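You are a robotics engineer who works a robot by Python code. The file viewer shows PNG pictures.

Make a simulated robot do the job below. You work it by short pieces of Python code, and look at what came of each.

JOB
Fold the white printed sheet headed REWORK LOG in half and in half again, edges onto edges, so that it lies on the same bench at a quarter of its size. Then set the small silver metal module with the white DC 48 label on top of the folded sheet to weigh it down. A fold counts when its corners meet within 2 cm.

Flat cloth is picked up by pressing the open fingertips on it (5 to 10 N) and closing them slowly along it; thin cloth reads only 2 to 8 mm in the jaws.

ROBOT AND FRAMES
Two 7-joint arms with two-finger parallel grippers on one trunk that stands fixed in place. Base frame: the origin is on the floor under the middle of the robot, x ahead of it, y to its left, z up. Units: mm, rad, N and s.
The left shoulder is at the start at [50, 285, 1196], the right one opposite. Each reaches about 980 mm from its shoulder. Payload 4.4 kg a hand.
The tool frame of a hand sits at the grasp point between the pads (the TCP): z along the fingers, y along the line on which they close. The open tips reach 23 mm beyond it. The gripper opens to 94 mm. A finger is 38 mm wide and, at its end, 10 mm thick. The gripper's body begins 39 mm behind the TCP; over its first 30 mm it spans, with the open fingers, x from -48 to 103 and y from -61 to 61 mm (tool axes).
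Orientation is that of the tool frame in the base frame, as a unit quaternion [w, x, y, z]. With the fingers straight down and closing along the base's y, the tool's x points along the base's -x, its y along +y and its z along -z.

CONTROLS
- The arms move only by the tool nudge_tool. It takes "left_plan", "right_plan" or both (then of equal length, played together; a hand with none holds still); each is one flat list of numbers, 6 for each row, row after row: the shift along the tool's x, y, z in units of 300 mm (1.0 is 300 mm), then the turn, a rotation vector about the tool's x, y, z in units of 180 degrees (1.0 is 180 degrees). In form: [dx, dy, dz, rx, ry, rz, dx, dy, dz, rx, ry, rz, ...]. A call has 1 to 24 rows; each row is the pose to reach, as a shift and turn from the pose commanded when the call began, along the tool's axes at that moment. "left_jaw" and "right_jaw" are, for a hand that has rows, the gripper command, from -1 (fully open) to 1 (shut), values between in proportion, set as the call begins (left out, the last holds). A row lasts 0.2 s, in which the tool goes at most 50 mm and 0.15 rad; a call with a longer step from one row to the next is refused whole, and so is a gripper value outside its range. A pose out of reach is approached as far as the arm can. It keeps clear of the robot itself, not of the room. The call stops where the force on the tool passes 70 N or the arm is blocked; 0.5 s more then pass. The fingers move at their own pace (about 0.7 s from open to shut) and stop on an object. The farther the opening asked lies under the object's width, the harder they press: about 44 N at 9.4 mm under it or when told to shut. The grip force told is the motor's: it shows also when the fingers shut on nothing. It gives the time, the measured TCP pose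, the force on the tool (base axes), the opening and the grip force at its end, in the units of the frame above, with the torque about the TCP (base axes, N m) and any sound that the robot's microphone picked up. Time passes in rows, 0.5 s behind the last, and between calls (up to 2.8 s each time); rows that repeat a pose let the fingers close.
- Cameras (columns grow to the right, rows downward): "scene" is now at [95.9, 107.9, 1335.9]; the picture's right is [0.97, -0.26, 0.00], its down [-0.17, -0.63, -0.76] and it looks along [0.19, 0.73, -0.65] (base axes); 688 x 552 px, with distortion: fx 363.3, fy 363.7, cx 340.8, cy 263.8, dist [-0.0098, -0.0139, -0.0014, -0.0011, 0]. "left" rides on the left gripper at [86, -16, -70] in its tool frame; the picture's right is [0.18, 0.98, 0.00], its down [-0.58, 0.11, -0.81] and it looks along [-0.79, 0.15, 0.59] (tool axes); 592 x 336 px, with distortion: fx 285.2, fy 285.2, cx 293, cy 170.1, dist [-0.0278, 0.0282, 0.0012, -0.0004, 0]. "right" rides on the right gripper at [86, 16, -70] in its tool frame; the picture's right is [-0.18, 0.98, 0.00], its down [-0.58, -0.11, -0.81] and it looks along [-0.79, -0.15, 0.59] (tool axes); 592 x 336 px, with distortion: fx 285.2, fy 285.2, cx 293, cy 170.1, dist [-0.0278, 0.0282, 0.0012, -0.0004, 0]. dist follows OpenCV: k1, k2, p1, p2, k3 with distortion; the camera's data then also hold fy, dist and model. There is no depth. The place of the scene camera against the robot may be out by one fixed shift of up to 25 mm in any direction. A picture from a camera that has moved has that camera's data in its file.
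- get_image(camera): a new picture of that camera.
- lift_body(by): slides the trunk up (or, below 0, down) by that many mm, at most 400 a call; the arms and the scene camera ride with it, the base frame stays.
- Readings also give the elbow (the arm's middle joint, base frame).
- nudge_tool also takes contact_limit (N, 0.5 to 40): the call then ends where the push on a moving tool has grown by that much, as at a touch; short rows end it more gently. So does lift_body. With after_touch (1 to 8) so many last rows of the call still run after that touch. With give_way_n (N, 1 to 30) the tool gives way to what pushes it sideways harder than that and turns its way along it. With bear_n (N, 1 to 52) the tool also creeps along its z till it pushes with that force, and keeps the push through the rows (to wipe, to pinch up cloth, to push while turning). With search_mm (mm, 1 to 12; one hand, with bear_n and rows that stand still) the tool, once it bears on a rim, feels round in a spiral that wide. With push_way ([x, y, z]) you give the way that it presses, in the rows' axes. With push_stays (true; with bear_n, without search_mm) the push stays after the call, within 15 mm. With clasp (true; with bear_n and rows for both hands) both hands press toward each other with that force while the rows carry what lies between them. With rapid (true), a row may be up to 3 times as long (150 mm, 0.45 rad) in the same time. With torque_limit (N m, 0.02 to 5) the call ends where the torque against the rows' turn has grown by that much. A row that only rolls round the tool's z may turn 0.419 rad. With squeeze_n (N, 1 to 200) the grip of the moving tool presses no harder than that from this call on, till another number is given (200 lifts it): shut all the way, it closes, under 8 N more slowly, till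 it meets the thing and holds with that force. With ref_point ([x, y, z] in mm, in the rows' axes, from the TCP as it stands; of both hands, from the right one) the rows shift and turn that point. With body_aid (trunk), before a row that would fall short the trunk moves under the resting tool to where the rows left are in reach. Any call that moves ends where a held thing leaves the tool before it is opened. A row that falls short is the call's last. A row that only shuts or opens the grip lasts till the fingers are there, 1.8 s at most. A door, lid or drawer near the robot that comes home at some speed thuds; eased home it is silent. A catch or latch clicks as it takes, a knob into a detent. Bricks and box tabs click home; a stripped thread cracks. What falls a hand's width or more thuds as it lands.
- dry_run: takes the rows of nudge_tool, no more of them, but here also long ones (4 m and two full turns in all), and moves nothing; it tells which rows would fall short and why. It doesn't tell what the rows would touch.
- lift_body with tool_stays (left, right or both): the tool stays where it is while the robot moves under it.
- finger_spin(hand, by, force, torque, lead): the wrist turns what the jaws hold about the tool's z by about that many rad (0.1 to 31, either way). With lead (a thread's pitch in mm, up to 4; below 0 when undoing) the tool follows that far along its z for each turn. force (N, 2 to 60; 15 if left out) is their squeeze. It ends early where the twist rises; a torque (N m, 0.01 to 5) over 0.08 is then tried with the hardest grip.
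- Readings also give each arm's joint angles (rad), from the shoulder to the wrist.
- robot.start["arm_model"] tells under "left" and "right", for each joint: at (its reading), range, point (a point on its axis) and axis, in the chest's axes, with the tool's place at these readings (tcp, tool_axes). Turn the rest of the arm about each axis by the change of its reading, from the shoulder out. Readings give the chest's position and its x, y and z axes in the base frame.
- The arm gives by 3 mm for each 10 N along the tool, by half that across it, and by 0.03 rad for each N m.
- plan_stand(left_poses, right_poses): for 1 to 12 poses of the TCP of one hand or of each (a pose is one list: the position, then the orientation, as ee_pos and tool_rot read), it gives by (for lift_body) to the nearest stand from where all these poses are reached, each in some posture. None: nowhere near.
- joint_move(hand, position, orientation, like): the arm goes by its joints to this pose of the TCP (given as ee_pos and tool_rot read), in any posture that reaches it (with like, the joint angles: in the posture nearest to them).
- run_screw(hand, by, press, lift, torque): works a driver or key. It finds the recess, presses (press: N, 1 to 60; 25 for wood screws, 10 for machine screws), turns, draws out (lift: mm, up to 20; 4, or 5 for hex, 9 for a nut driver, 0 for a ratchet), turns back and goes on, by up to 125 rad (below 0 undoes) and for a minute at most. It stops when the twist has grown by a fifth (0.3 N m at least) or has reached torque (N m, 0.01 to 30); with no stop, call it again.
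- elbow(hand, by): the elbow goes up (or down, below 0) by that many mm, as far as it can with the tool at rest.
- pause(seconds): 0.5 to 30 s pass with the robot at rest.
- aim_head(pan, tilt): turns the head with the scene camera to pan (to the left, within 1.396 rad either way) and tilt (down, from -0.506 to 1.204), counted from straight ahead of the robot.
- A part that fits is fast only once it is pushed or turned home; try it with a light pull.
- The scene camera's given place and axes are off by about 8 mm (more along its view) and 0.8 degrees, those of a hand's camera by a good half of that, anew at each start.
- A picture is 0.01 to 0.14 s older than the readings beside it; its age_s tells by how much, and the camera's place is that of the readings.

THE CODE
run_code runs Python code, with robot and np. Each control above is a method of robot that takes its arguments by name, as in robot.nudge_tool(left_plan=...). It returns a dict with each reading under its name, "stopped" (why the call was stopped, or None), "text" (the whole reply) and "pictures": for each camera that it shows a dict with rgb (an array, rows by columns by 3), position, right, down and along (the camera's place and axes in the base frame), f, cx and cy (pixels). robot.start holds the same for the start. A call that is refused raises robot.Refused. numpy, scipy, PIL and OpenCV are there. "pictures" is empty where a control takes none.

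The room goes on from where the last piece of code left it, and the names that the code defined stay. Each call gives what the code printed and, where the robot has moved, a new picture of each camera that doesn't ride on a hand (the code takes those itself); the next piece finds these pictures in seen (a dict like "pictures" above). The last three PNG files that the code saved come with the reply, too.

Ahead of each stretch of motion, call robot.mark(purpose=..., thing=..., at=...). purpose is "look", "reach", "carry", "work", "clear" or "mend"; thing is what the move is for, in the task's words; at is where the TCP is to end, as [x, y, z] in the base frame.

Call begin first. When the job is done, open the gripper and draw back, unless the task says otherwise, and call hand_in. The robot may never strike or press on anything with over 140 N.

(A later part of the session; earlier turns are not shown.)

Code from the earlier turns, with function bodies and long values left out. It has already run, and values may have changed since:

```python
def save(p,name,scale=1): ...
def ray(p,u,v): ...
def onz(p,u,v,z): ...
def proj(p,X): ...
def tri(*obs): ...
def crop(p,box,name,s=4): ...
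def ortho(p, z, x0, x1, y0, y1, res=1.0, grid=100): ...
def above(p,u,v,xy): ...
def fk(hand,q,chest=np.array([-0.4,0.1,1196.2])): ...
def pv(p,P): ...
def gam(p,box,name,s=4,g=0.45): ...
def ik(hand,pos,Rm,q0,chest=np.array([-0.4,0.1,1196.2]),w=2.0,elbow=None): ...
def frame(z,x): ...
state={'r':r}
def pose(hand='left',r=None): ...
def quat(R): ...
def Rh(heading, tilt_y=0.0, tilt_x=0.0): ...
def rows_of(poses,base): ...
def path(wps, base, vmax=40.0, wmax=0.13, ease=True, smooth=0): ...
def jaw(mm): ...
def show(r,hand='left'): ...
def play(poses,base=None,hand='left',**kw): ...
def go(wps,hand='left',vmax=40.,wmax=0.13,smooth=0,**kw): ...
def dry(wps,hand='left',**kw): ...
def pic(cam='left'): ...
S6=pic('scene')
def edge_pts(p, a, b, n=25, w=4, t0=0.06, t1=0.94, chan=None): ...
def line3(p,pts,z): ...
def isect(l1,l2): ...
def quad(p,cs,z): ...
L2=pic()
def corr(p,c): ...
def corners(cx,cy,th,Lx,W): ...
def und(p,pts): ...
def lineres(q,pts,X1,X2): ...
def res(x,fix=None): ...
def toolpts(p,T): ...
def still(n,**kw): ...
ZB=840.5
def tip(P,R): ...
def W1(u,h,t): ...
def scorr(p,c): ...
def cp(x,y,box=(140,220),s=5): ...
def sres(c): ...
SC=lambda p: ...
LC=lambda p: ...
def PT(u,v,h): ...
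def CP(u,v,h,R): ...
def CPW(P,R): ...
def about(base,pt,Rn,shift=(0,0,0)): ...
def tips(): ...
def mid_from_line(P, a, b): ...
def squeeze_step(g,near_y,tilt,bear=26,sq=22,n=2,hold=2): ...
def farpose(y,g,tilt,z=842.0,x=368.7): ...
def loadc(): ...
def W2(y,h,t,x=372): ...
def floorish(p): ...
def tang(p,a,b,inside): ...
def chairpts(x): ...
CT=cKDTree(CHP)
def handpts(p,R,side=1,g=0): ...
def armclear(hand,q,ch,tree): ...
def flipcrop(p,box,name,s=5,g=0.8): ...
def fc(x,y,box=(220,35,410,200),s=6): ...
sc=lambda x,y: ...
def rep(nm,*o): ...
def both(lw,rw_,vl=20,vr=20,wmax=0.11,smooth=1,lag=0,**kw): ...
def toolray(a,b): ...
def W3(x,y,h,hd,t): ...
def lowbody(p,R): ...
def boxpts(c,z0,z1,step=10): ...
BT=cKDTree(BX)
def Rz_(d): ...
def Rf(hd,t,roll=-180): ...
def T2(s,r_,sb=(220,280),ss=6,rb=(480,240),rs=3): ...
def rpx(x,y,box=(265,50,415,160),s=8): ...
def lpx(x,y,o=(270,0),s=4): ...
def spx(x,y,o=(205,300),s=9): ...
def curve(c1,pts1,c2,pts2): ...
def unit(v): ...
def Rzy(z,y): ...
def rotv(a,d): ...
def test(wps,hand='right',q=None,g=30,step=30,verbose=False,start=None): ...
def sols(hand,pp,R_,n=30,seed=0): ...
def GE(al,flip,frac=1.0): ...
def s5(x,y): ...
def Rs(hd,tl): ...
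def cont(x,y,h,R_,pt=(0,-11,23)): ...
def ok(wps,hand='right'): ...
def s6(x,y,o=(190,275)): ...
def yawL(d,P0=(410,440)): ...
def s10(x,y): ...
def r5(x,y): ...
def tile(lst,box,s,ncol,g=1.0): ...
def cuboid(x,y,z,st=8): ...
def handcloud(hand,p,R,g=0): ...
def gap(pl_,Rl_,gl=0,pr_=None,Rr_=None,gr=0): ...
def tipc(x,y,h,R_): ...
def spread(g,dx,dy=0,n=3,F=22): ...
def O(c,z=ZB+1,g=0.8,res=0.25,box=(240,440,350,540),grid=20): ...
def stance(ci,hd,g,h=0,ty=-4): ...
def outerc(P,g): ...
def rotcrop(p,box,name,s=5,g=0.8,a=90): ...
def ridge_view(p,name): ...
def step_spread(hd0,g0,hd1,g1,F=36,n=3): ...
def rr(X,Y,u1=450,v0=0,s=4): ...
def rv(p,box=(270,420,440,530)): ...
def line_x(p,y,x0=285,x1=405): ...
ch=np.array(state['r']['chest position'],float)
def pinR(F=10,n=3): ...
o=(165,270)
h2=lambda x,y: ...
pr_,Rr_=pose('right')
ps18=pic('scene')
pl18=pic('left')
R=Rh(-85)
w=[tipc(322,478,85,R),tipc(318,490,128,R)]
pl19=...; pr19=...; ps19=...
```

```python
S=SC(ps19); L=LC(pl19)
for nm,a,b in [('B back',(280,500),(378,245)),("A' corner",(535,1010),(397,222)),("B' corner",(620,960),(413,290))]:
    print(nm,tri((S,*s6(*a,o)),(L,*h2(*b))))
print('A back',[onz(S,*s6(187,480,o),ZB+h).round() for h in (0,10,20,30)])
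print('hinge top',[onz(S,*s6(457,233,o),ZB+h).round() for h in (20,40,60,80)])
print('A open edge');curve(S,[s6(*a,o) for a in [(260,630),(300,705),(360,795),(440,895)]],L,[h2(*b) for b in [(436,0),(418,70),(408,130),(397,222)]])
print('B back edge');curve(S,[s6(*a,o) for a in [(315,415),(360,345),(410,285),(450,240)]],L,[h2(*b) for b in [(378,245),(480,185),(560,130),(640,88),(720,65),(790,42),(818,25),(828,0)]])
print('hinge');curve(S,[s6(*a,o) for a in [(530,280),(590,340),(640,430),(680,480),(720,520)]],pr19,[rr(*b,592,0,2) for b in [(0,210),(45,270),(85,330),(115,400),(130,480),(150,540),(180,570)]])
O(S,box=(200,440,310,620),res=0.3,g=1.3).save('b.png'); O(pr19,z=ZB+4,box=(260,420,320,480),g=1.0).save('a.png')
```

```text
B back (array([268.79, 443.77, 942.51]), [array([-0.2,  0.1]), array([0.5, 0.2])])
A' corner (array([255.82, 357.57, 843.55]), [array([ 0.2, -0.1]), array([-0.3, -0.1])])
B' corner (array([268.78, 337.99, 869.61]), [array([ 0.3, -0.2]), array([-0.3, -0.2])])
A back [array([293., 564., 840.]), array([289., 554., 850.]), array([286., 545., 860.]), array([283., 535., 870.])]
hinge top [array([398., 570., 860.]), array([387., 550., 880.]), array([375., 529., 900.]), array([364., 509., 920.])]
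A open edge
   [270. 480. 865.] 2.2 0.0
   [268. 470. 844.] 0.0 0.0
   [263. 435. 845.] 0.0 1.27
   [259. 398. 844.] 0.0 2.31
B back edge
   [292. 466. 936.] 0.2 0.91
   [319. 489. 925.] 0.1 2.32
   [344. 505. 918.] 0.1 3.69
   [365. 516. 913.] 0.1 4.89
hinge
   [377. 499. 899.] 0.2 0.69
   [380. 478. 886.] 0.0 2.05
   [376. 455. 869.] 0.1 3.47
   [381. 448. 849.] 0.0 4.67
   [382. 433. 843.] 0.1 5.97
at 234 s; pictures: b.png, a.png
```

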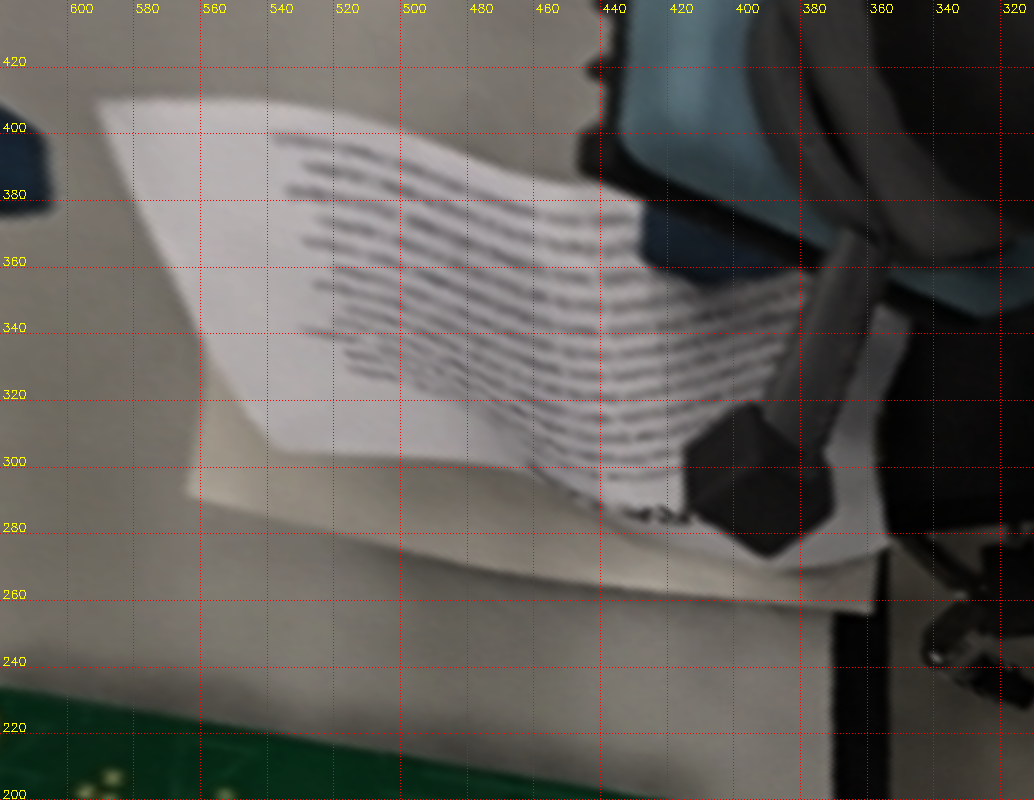

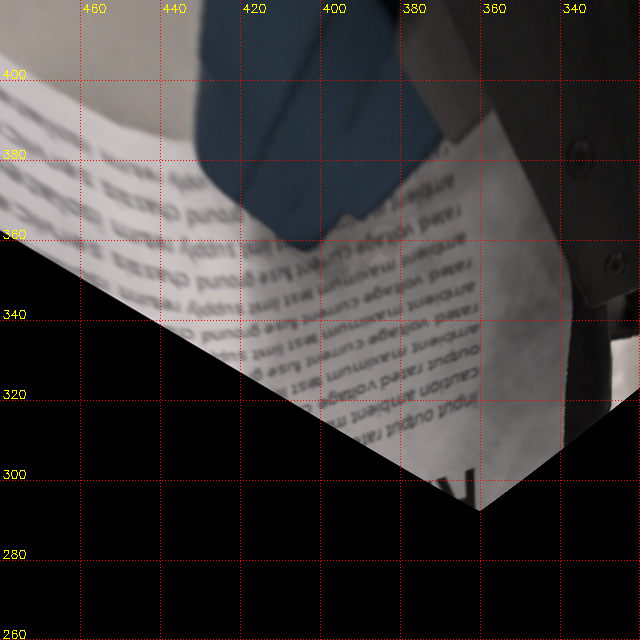

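```python
tile(['L0','L1','L2','L3','L4','L5'],(0,0,592,336),0.9,3).save('a.png')
tile(['S1','S2','S3','S4','S5','S6'],(180,200,500,440),1.6,3).save('b.png')
```

```text
at 234 s; pictures: a.png, b.png
```

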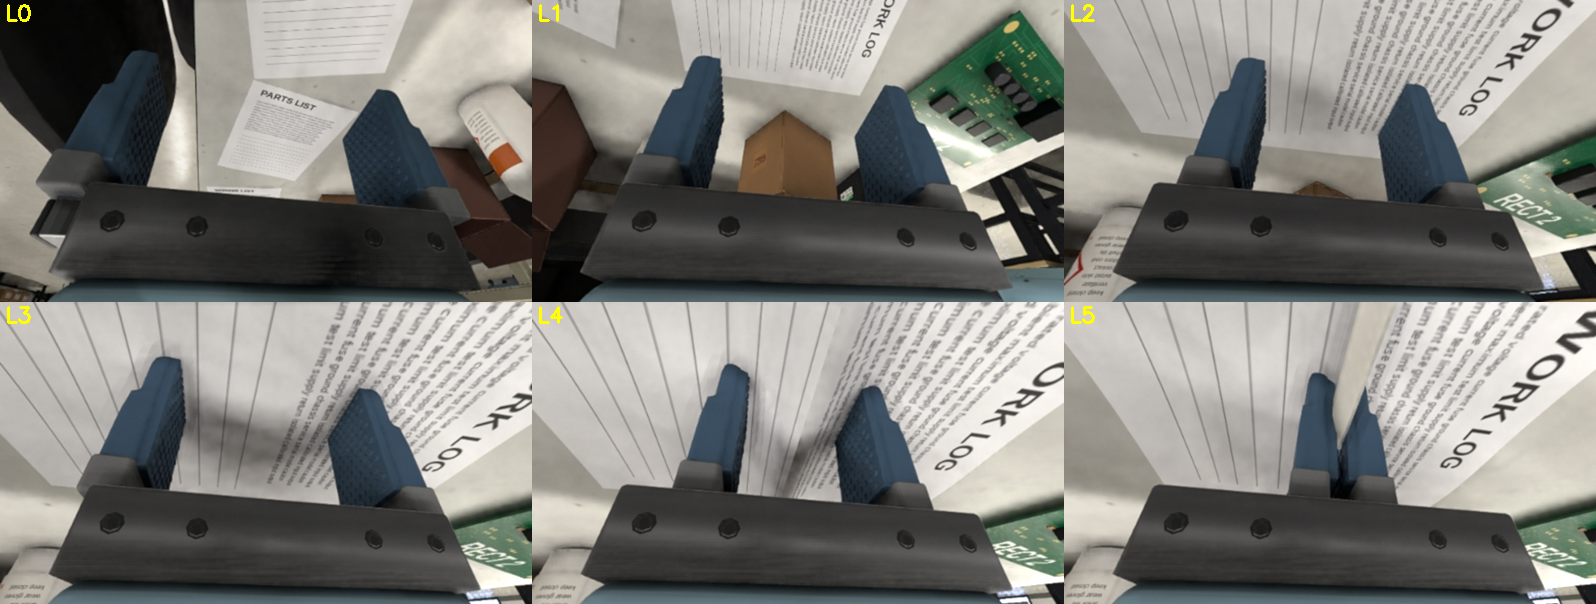

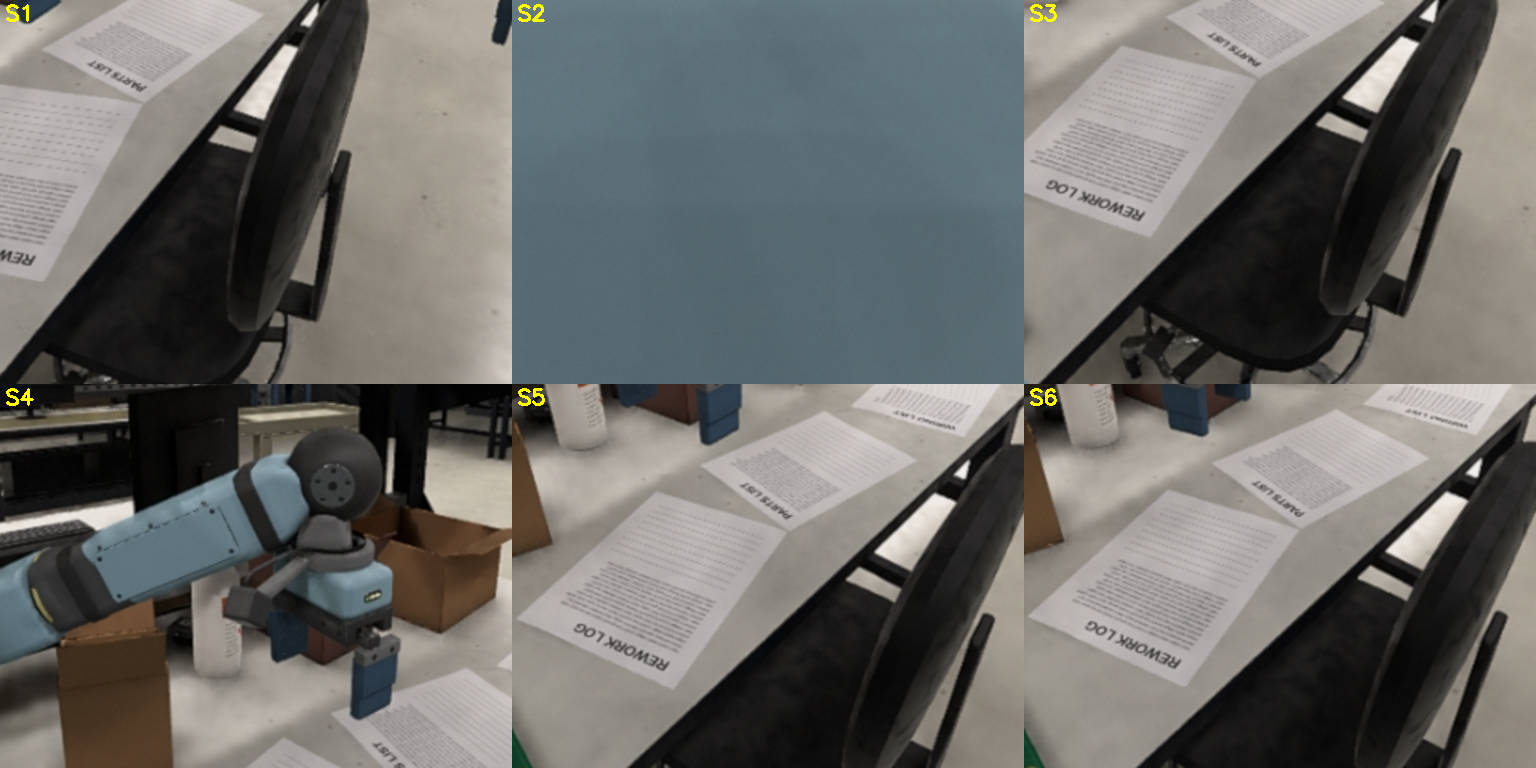

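```python
O(LC(L2),box=(270,620,380,680),res=0.3,g=1.2).save('a.png'); O(SC(S6),box=(270,620,380,680),res=0.3,g=1.2).save('b.png')
```

```text
at 234 s; pictures: a.png, b.png
```

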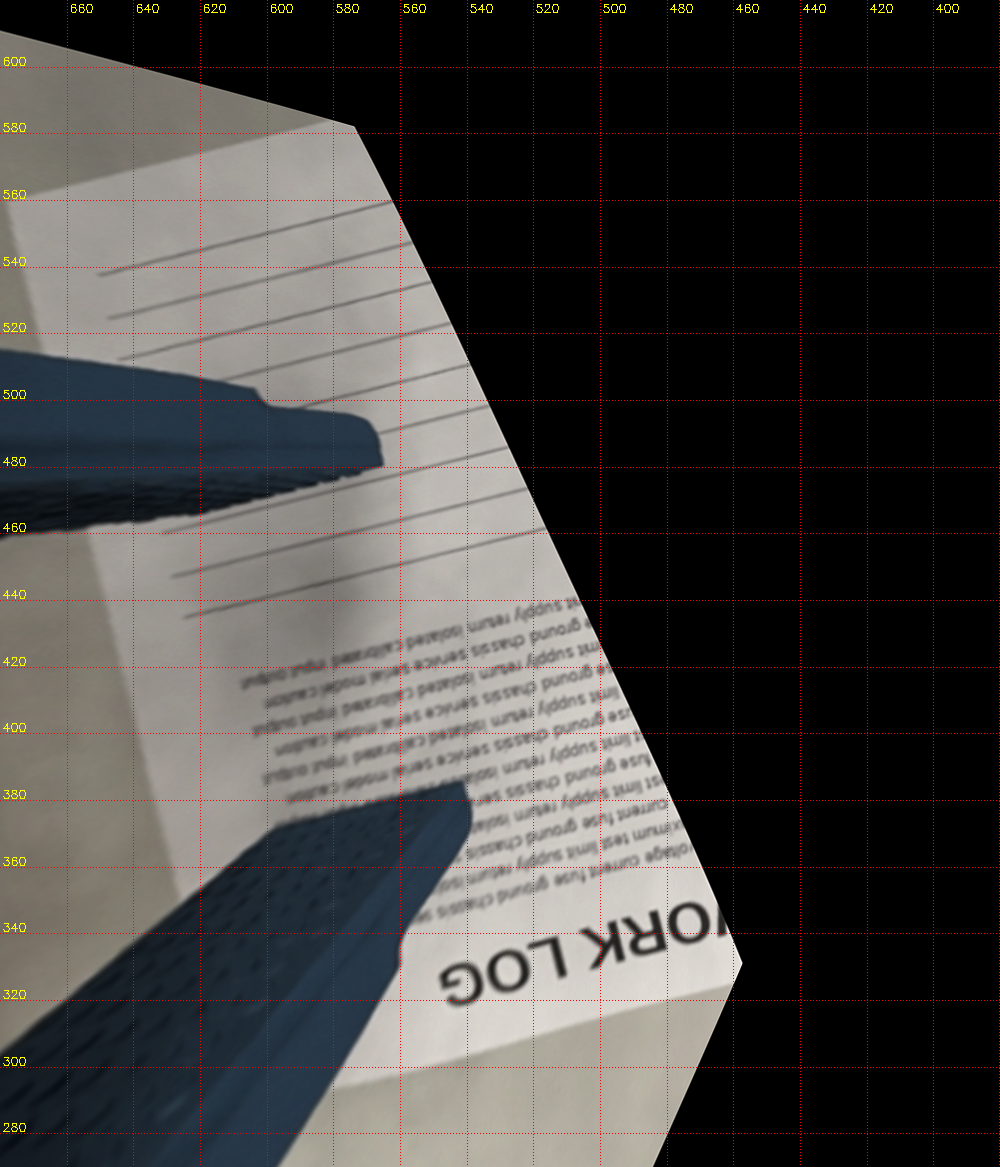

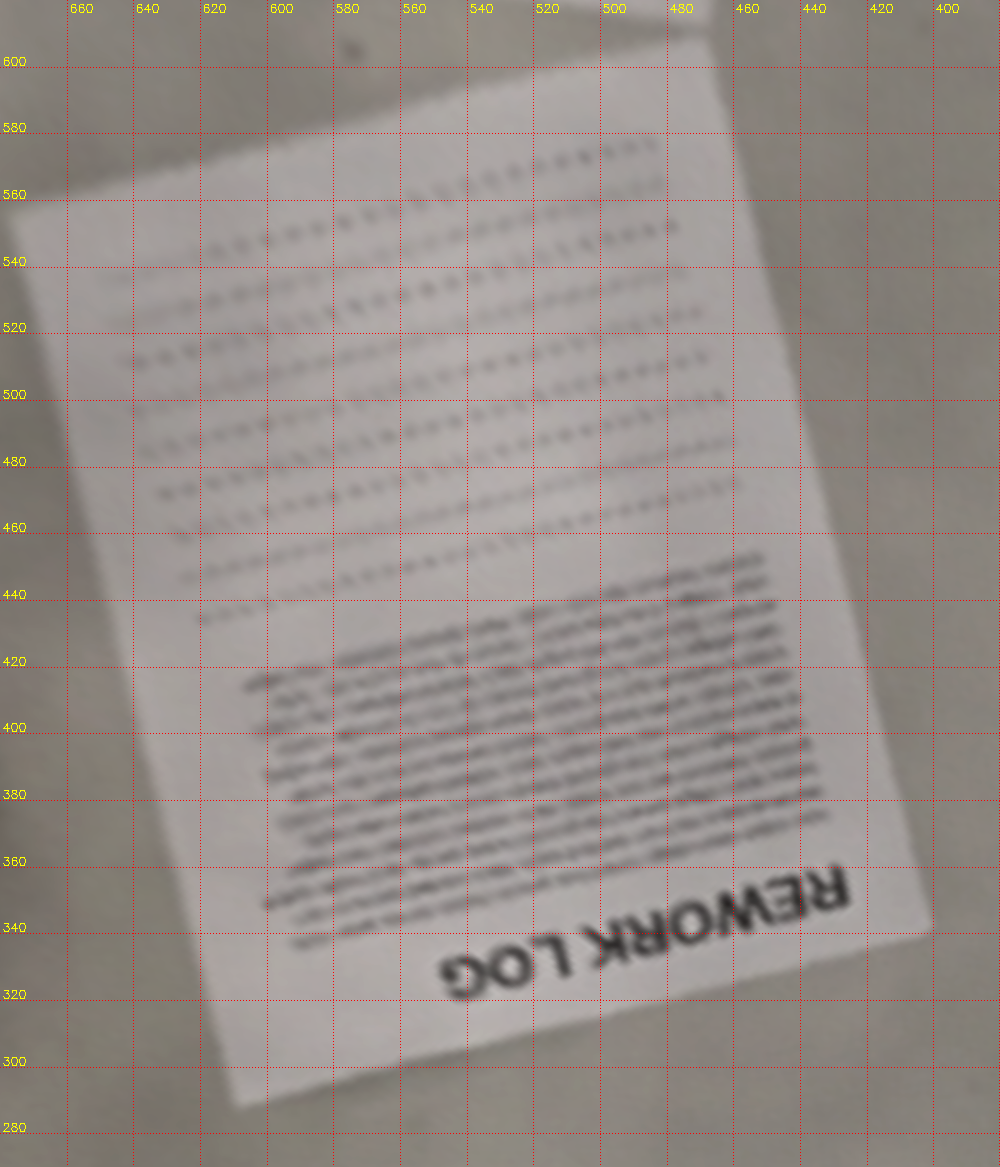

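```python
R=Rh(-62,tilt_y=-8); w=[tipc(305,520,118,Rh(-76,tilt_y=-3)),tipc(290,528,80,R),tipc(290,520,45,R)]
q=np.array(state['r']['left_joint angles'])
for P in w: q,e=ik('left',P[0],P[1],q,ch); print(q.round(2),round(e,1),armclear('left',q,ch,BT))
robot.mark(purpose='mend',thing='REWORK LOG sheet',at=[float(v) for v in w[-1][0]])
if ok(w,'left'):
    r=go(w,vmax=20,smooth=1)
    ps20=pic('scene'); pl20=pic('left')
    gam(ps20,(165,270,345,450),'s.png',6,1.0); save(pl20,'l.png',2); O(LC(pl20),z=ZB+3,box=(230,410,400,600),g=1.6).save('a.png')
```

```text
[ 0.82  1.94 -1.09  2.35  1.63 -1.2  -0.87] 0.0 (163, 98)
[ 0.81  1.99 -1.24  2.33  1.62 -0.99 -0.72] 0.0 (137, 103)
[ 0.77  1.93 -1.29  2.33  1.52 -0.93 -0.66] 0.0 (137, 111)
every row is in reach
t 236.3 stopped None pos [286.5, 523.0, 908.8] F [0.2, 0.1, -0.9] T [0.01, -0.01, -0.03] open 0.0 grip 23.0 elbow [-36.9, 685.9, 1274.7] q [0.74, 1.937, -1.269, 2.334, 1.527, -0.925, -0.658] chest z 1176.0
  > left joints allow a turn about the tool's z of: [2.269, -3.665]
at 236 s; pictures: scene, s.png, l.png, a.png
```

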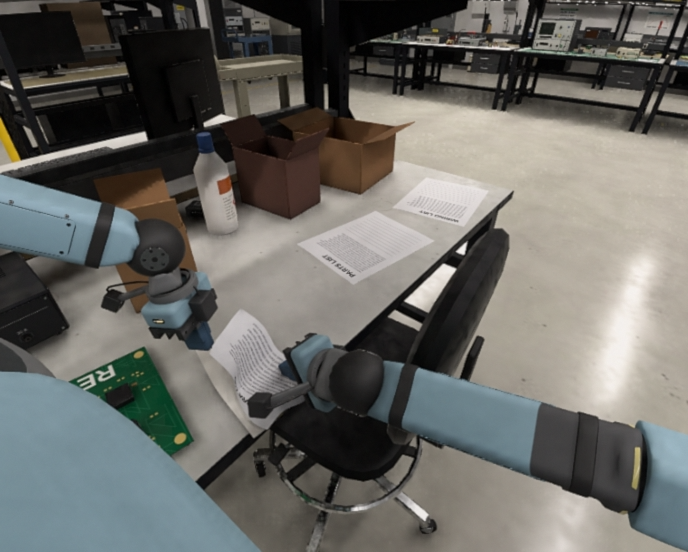

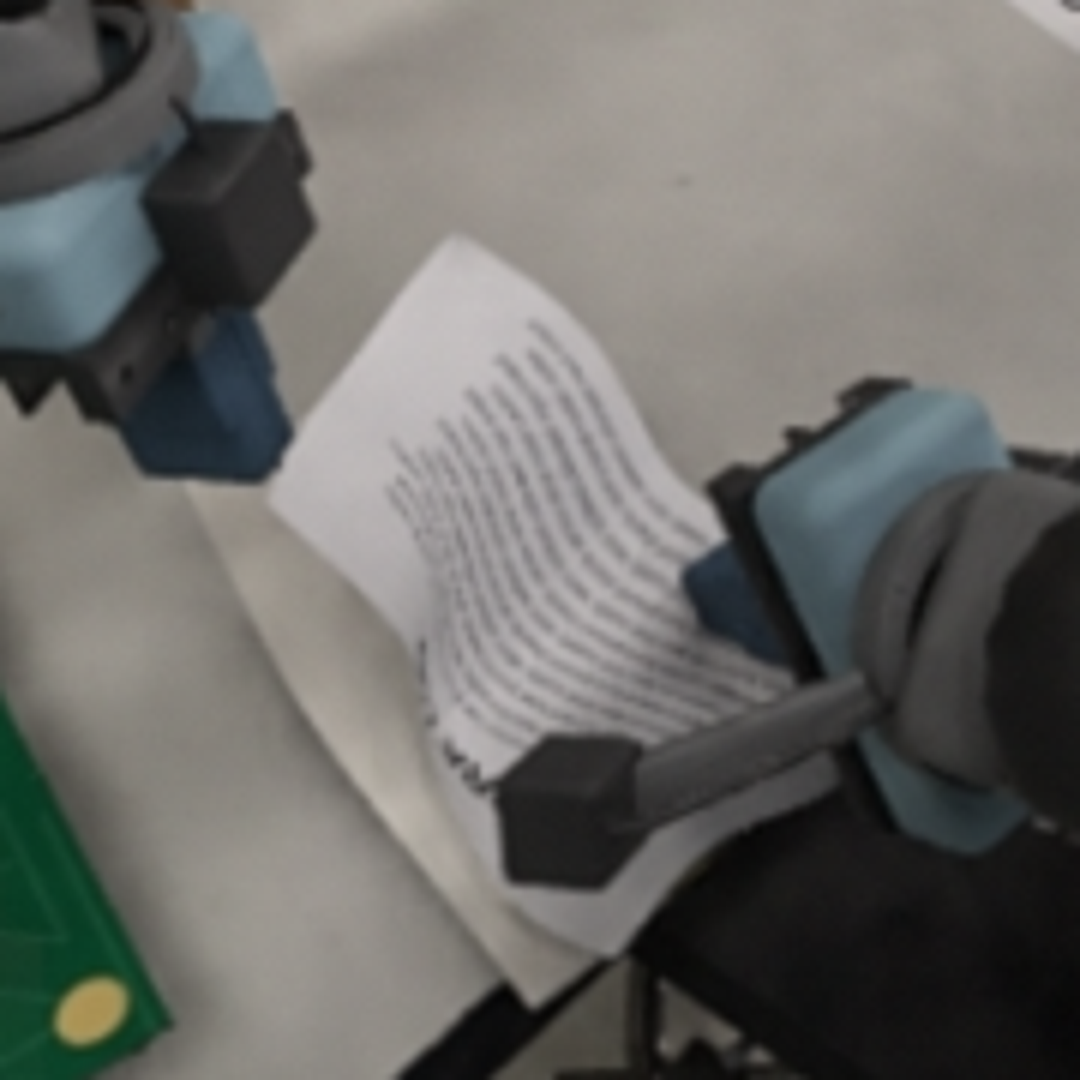

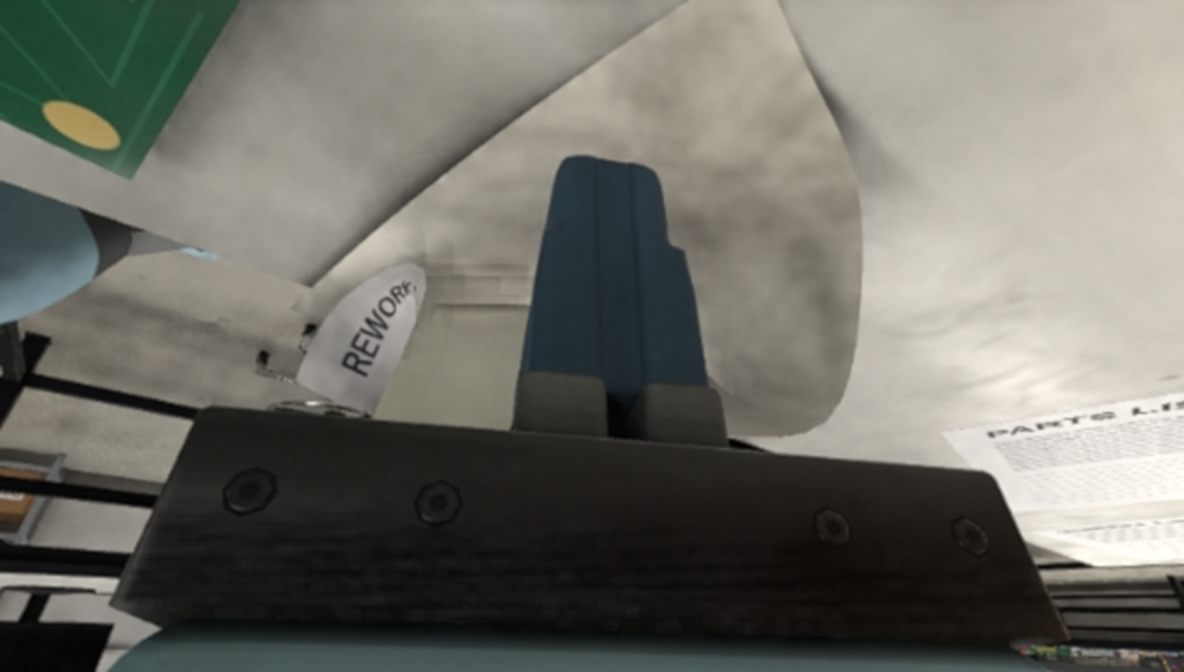

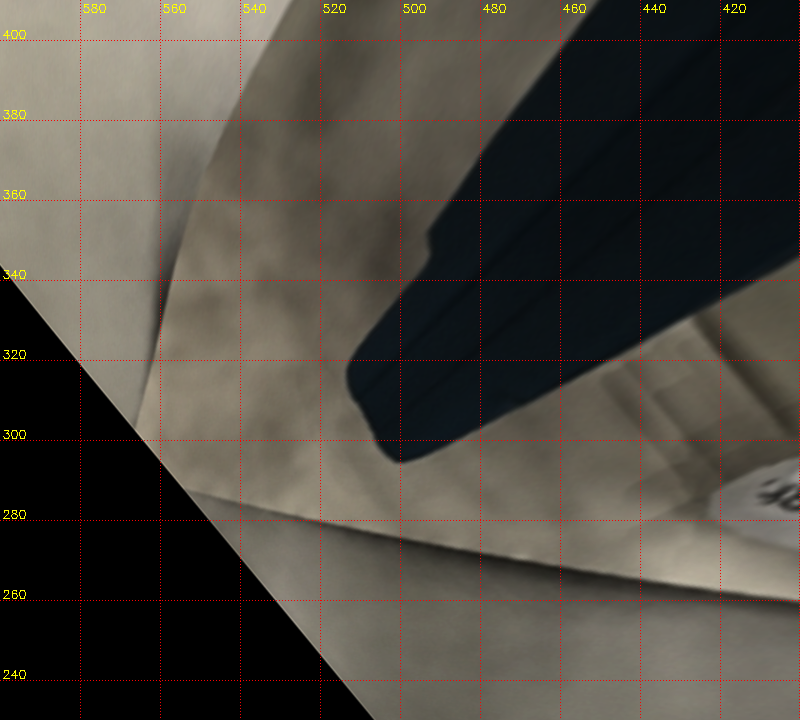

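```python
R=Rh(-66)
robot.mark(purpose='mend',thing='REWORK LOG sheet',at=[float(v) for v in tipc(311,571,0,R)[0]])
w=[tipc(299,536,22,R),tipc(303,535,1.5,R)]
q=np.array(state['r']['left_joint angles'])
for P in w+[tipc(311,573,0,R),tipc(320,590,60,R)]: q,e=ik('left',P[0],P[1],q,ch); print(q.round(2),round(e,1),armclear('left',q,ch,BT))
pr_,Rr_=pose('right')
if ok(w,'left'):
    r=both(w,[(pr_+[8,0,9],Rr_)],vl=14,vr=8)
    r=still(2,bear_n=6)
    p,R=pose('left')
    r=go([(p+[9,38,0],R)],vmax=9,bear_n=6)
    ps21=pic('scene'); pl21=pic('left'); pr21=pic('right')
    gam(ps21,(150,250,345,445),'s.png',5,1.0); save(pl21,'l.png',2); rotcrop(pr21,(0,0,592,300),'c.png',2,1.0)
```

```text
[ 0.7   1.84 -1.25  2.28  1.38 -1.04 -0.62] 0.0 (131, 98)
[ 0.69  1.8  -1.27  2.26  1.33 -1.02 -0.6 ] 0.0 (124, 98)
[ 0.69  1.82 -1.28  2.17  1.4  -1.   -0.72] 0.0 (95, 59)
[ 0.75  1.89 -1.19  2.17  1.54 -1.1  -0.82] 0.0 (83, 40)
every row is in reach
t 237.7 stopped None pos [302.4, 535.1, 866.1] F [0.4, -0.3, 0.6] T [-0.02, 0.01, -0.04] open 0.0 grip 23.7 elbow [6.5, 697.7, 1240.5] q [0.672, 1.805, -1.253, 2.264, 1.339, -1.018, -0.593] chest z 1176.0
  > left joints allow a turn about the tool's z of: [2.443, -3.491]
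  > right joints allow a turn about the tool's z of: [1.222, -2.618]
R [374.2, 388.2, 876.5] [-0.1, -0.4, 0.0] 0.0
t 238.4 stopped None pos [302.7, 535.2, 863.3] F [-0.8, 0.1, 4.7] T [0.06, 0.03, 0.02] open 0.0 grip 23.7 elbow [6.5, 697.7, 1240.5] q [0.668, 1.803, -1.257, 2.262, 1.333, -1.014, -0.592] chest z 1176.1
  > left joints allow a turn about the tool's z of: [2.443, -3.491]
t 240.3 stopped None pos [311.9, 572.7, 864.0] F [-0.9, -0.9, 5.3] T [0.02, 0.02, 0.02] open 0.0 grip 23.7 elbow [3.7, 695.0, 1248.1] q [0.665, 1.822, -1.25, 2.173, 1.407, -0.991, -0.714] chest z 1176.0
  > left joints allow a turn about the tool's z of: [2.269, -3.665]
at 240 s; pictures: scene, s.png, l.png, c.png
```

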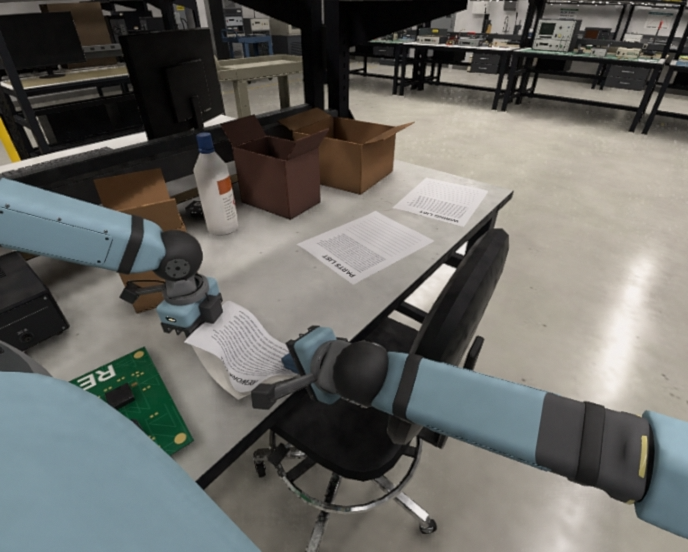

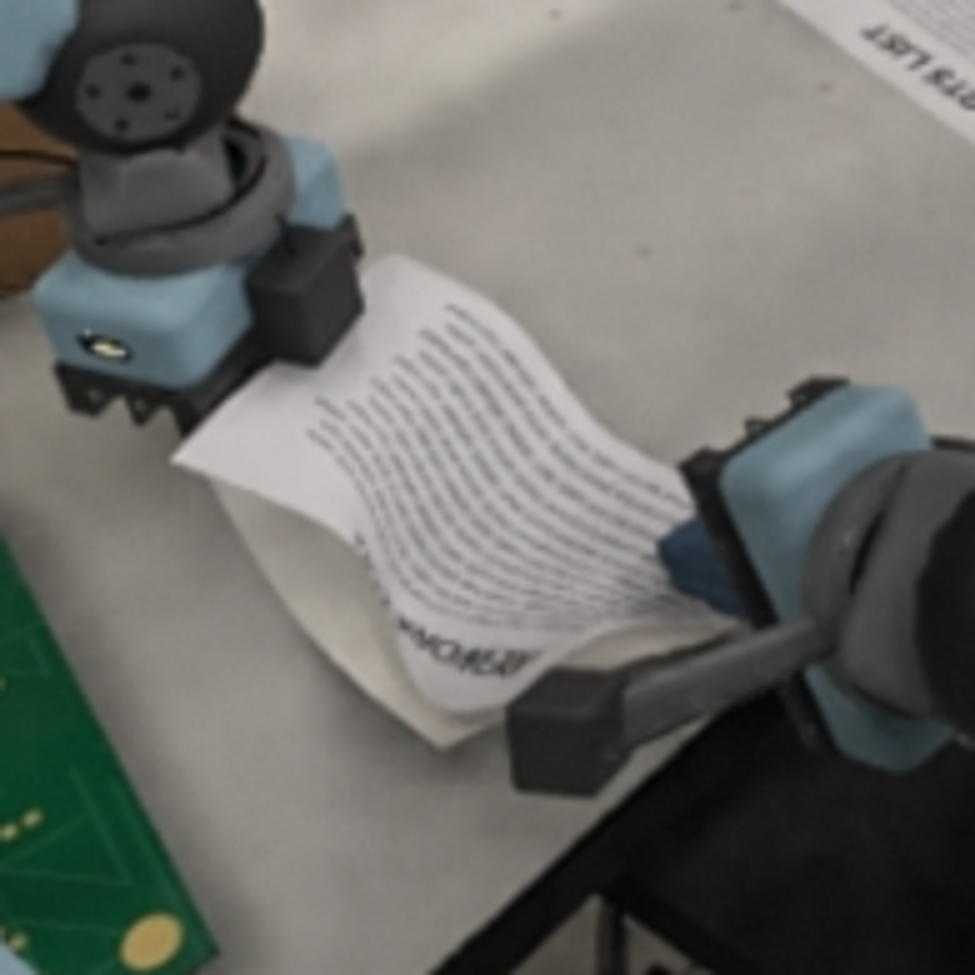

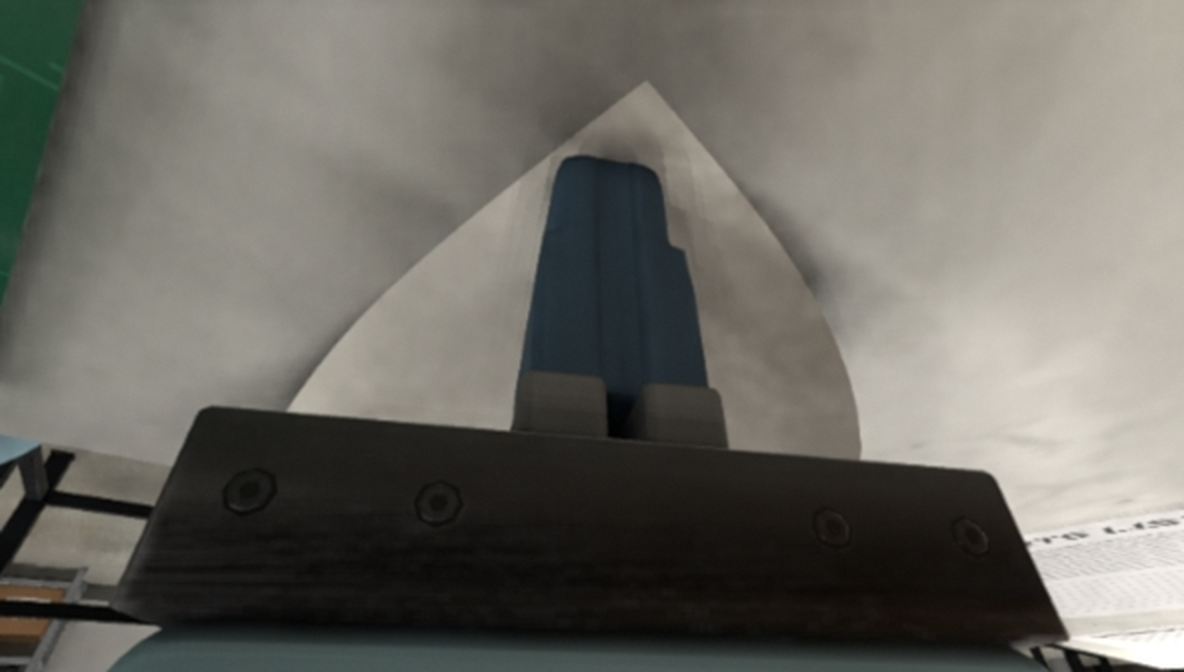

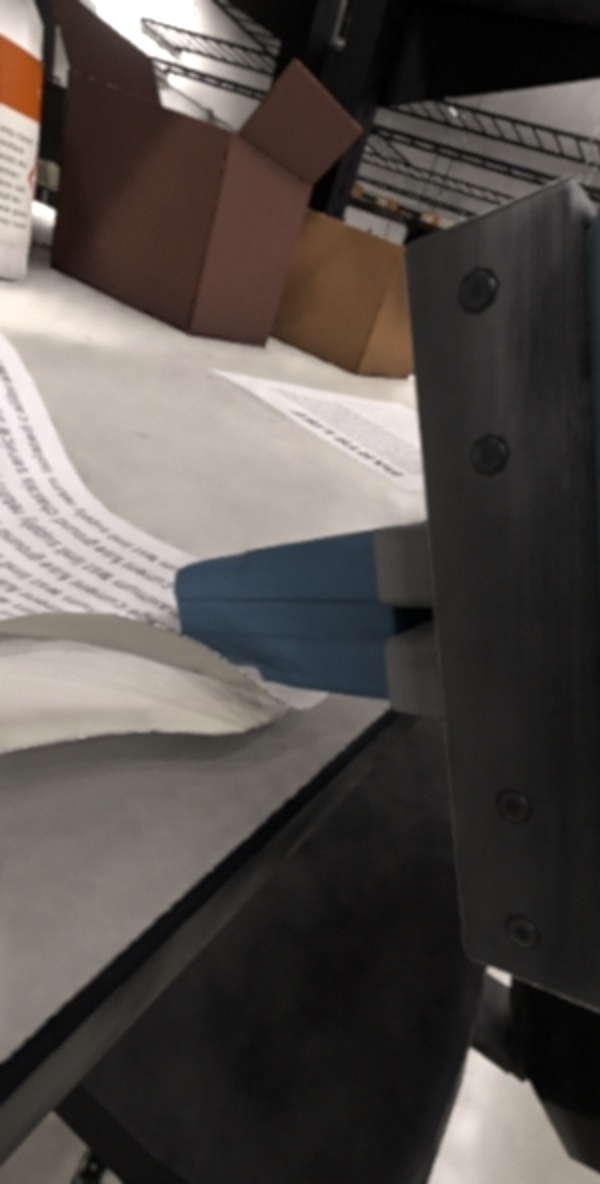

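```python
S=SC(ps21); o5=lambda x,y:(150+x/5-.5,250+y/5-.5)
R2=lambda X,Y:rr(X,Y,592,0,2)
print("A' edge");curve(S,[o5(*a) for a in [(445,748),(495,728)]],pr21,[R2(*b) for b in [(285,712),(240,733),(130,735),(60,742),(0,750)]])
print("B' edge");curve(S,[o5(*a) for a in [(560,655),(600,630),(660,622),(715,620)]],pr21,[R2(*b) for b in [(285,712),(240,665),(180,630),(100,613),(0,617)]])
print('hinge');curve(S,[o5(*a) for a in [(490,305),(550,375),(600,430),(670,470)]],pr21,[R2(*b) for b in [(0,330),(40,410),(70,470),(110,515),(190,560)]])
for h in (0,5,10,15): print(h,onz(pr21,*R2(325,700),ZB+h).round(),onz(pr21,*R2(285,712),ZB+h).round(),"A' corner",onz(S,*o5(445,748),ZB+h).round())
save(pr21,'r.png',2); O(S,box=(220,440,350,640),res=0.3,g=1.3).save('b.png')
```

```text
A' edge
   [234. 322. 984.] 16.8 1.01
   [250. 330. 967.] 21.4 1.01
B' edge
   [306. 384. 896.] 28.5 4.0
   [320. 392. 886.] 0.2 3.58
   [334. 382. 885.] 0.0 1.77
   [353. 380. 869.] 0.0 0.54
hinge
   [395. 534. 880.] 8.3 0.0
   [385. 495. 876.] 0.0 0.7
   [389. 477. 858.] 0.1 2.11
   [396. 450. 851.] 0.2 3.54
0 [396. 383. 840.] [384. 387. 840.] A' corner [281. 426. 840.]
5 [390. 381. 846.] [378. 384. 846.] A' corner [279. 422. 846.]
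10 [384. 379. 850.] [372. 382. 850.] A' corner [277. 419. 850.]
15 [377. 377. 856.] [367. 380. 856.] A' corner [276. 416. 856.]
at 240 s; pictures: r.png, b.png
```

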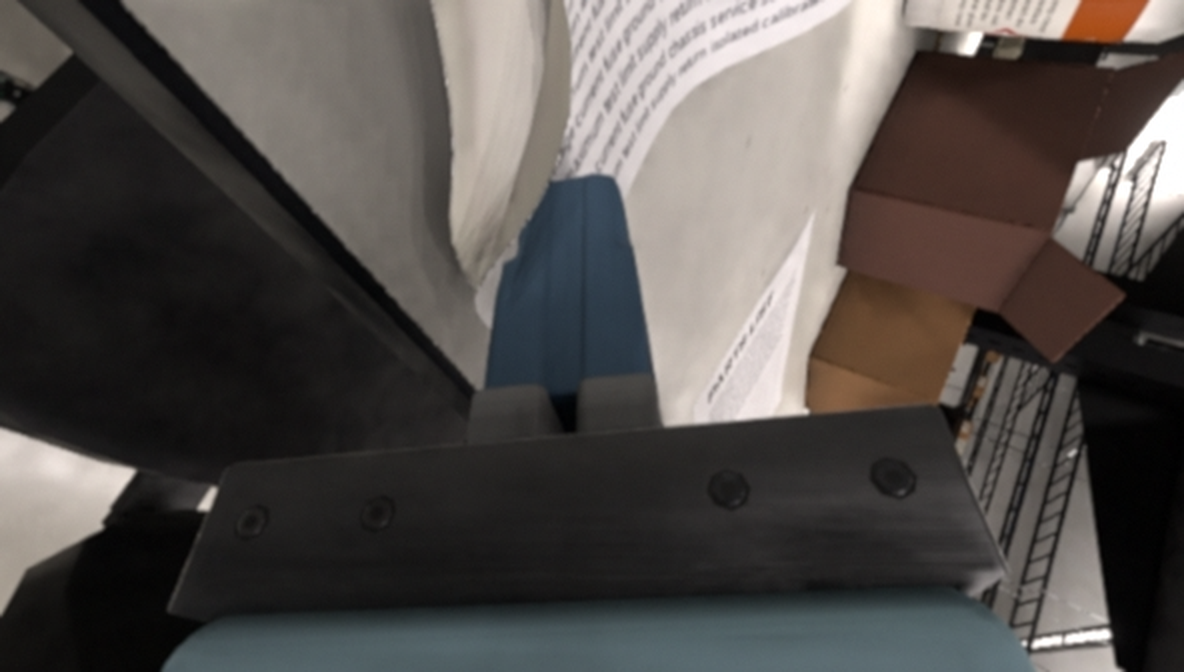

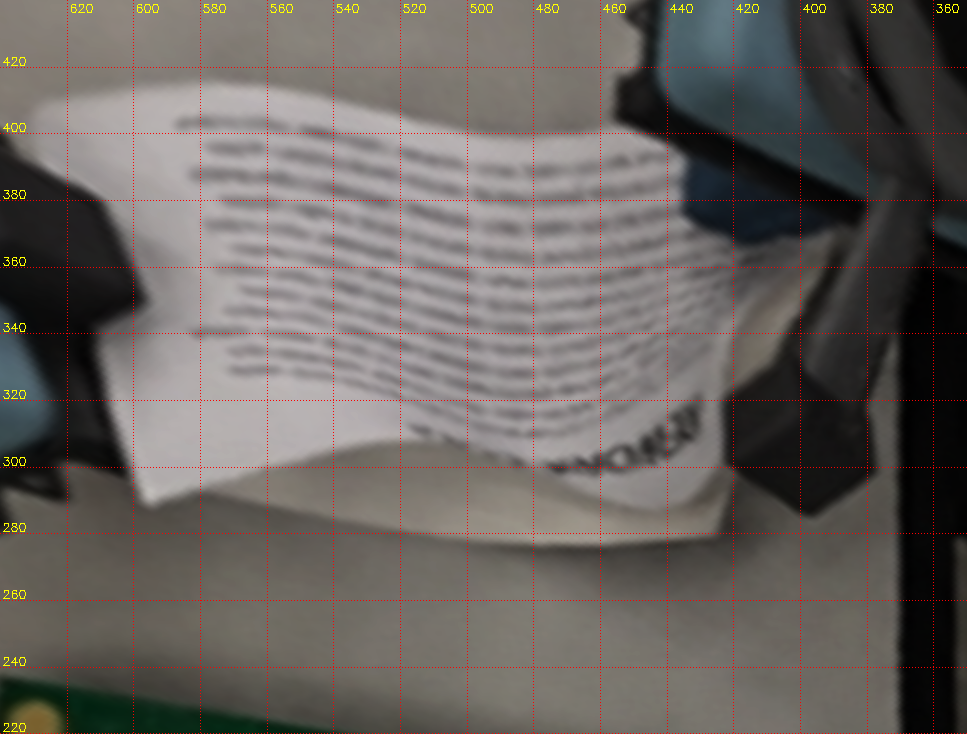

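```python
Rr=Rs(84,57); w=[cont(392,402,12,Rr),cont(393,402,0.5,Rr)]
print(round(CT.query(handcloud('right',*w[-1]))[0].min()))
robot.mark(purpose='mend',thing='REWORK LOG sheet',at=[float(v) for v in w[-1][0]])
if ok(w):
    r=go(w,hand='right',vmax=10); r=pinR(10)
    p,R=pose('left'); r=go([(p+[0,2,14],R),(p+[0,12,45],R)],vmax=14)
    ps22=pic('scene'); pl22=pic('left'); pr22=pic('right')
    gam(ps22,(150,250,345,445),'s.png',5,1.0); save(pl22,'l.png',2); rotcrop(pr22,(0,0,592,300),'c.png',2,1.0)
```

```text
21
every row is in reach
t 241.4 stopped None pos [392.4, 388.6, 863.7] F [-0.9, 0.7, -0.6] T [0.0, 0.02, 0.02] open 0.0 grip 34.1 elbow [417.9, -135.7, 1033.0] q [1.218, -0.318, -1.813, 1.332, -2.375, 0.449, -0.969] chest z 1176.0
  > right joints allow a turn about the tool's z of: [1.396, -2.618]
t 242.5 stopped None pos [391.2, 389.2, 861.2] F [1.9, 0.0, 10.5] T [0.19, 0.08, -0.03] open 0.0 grip 33.6 elbow [417.2, -135.5, 1031.5] q [1.208, -0.314, -1.812, 1.33, -2.388, 0.44, -0.969] chest z 1176.7
  > right joints allow a turn about the tool's z of: [1.222, -2.618]
t 244.9 stopped None pos [312.5, 585.2, 906.9] F [-0.1, -0.2, 0.0] T [-0.02, -0.03, 0.02] open 0.0 grip 23.4 elbow [-17.8, 690.9, 1267.1] q [0.695, 1.89, -1.192, 2.185, 1.508, -1.045, -0.789] chest z 1176.5
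  > left joints allow a turn about the tool's z of: [2.094, -3.665]
at 245 s; pictures: scene, s.png, l.png, c.png
```

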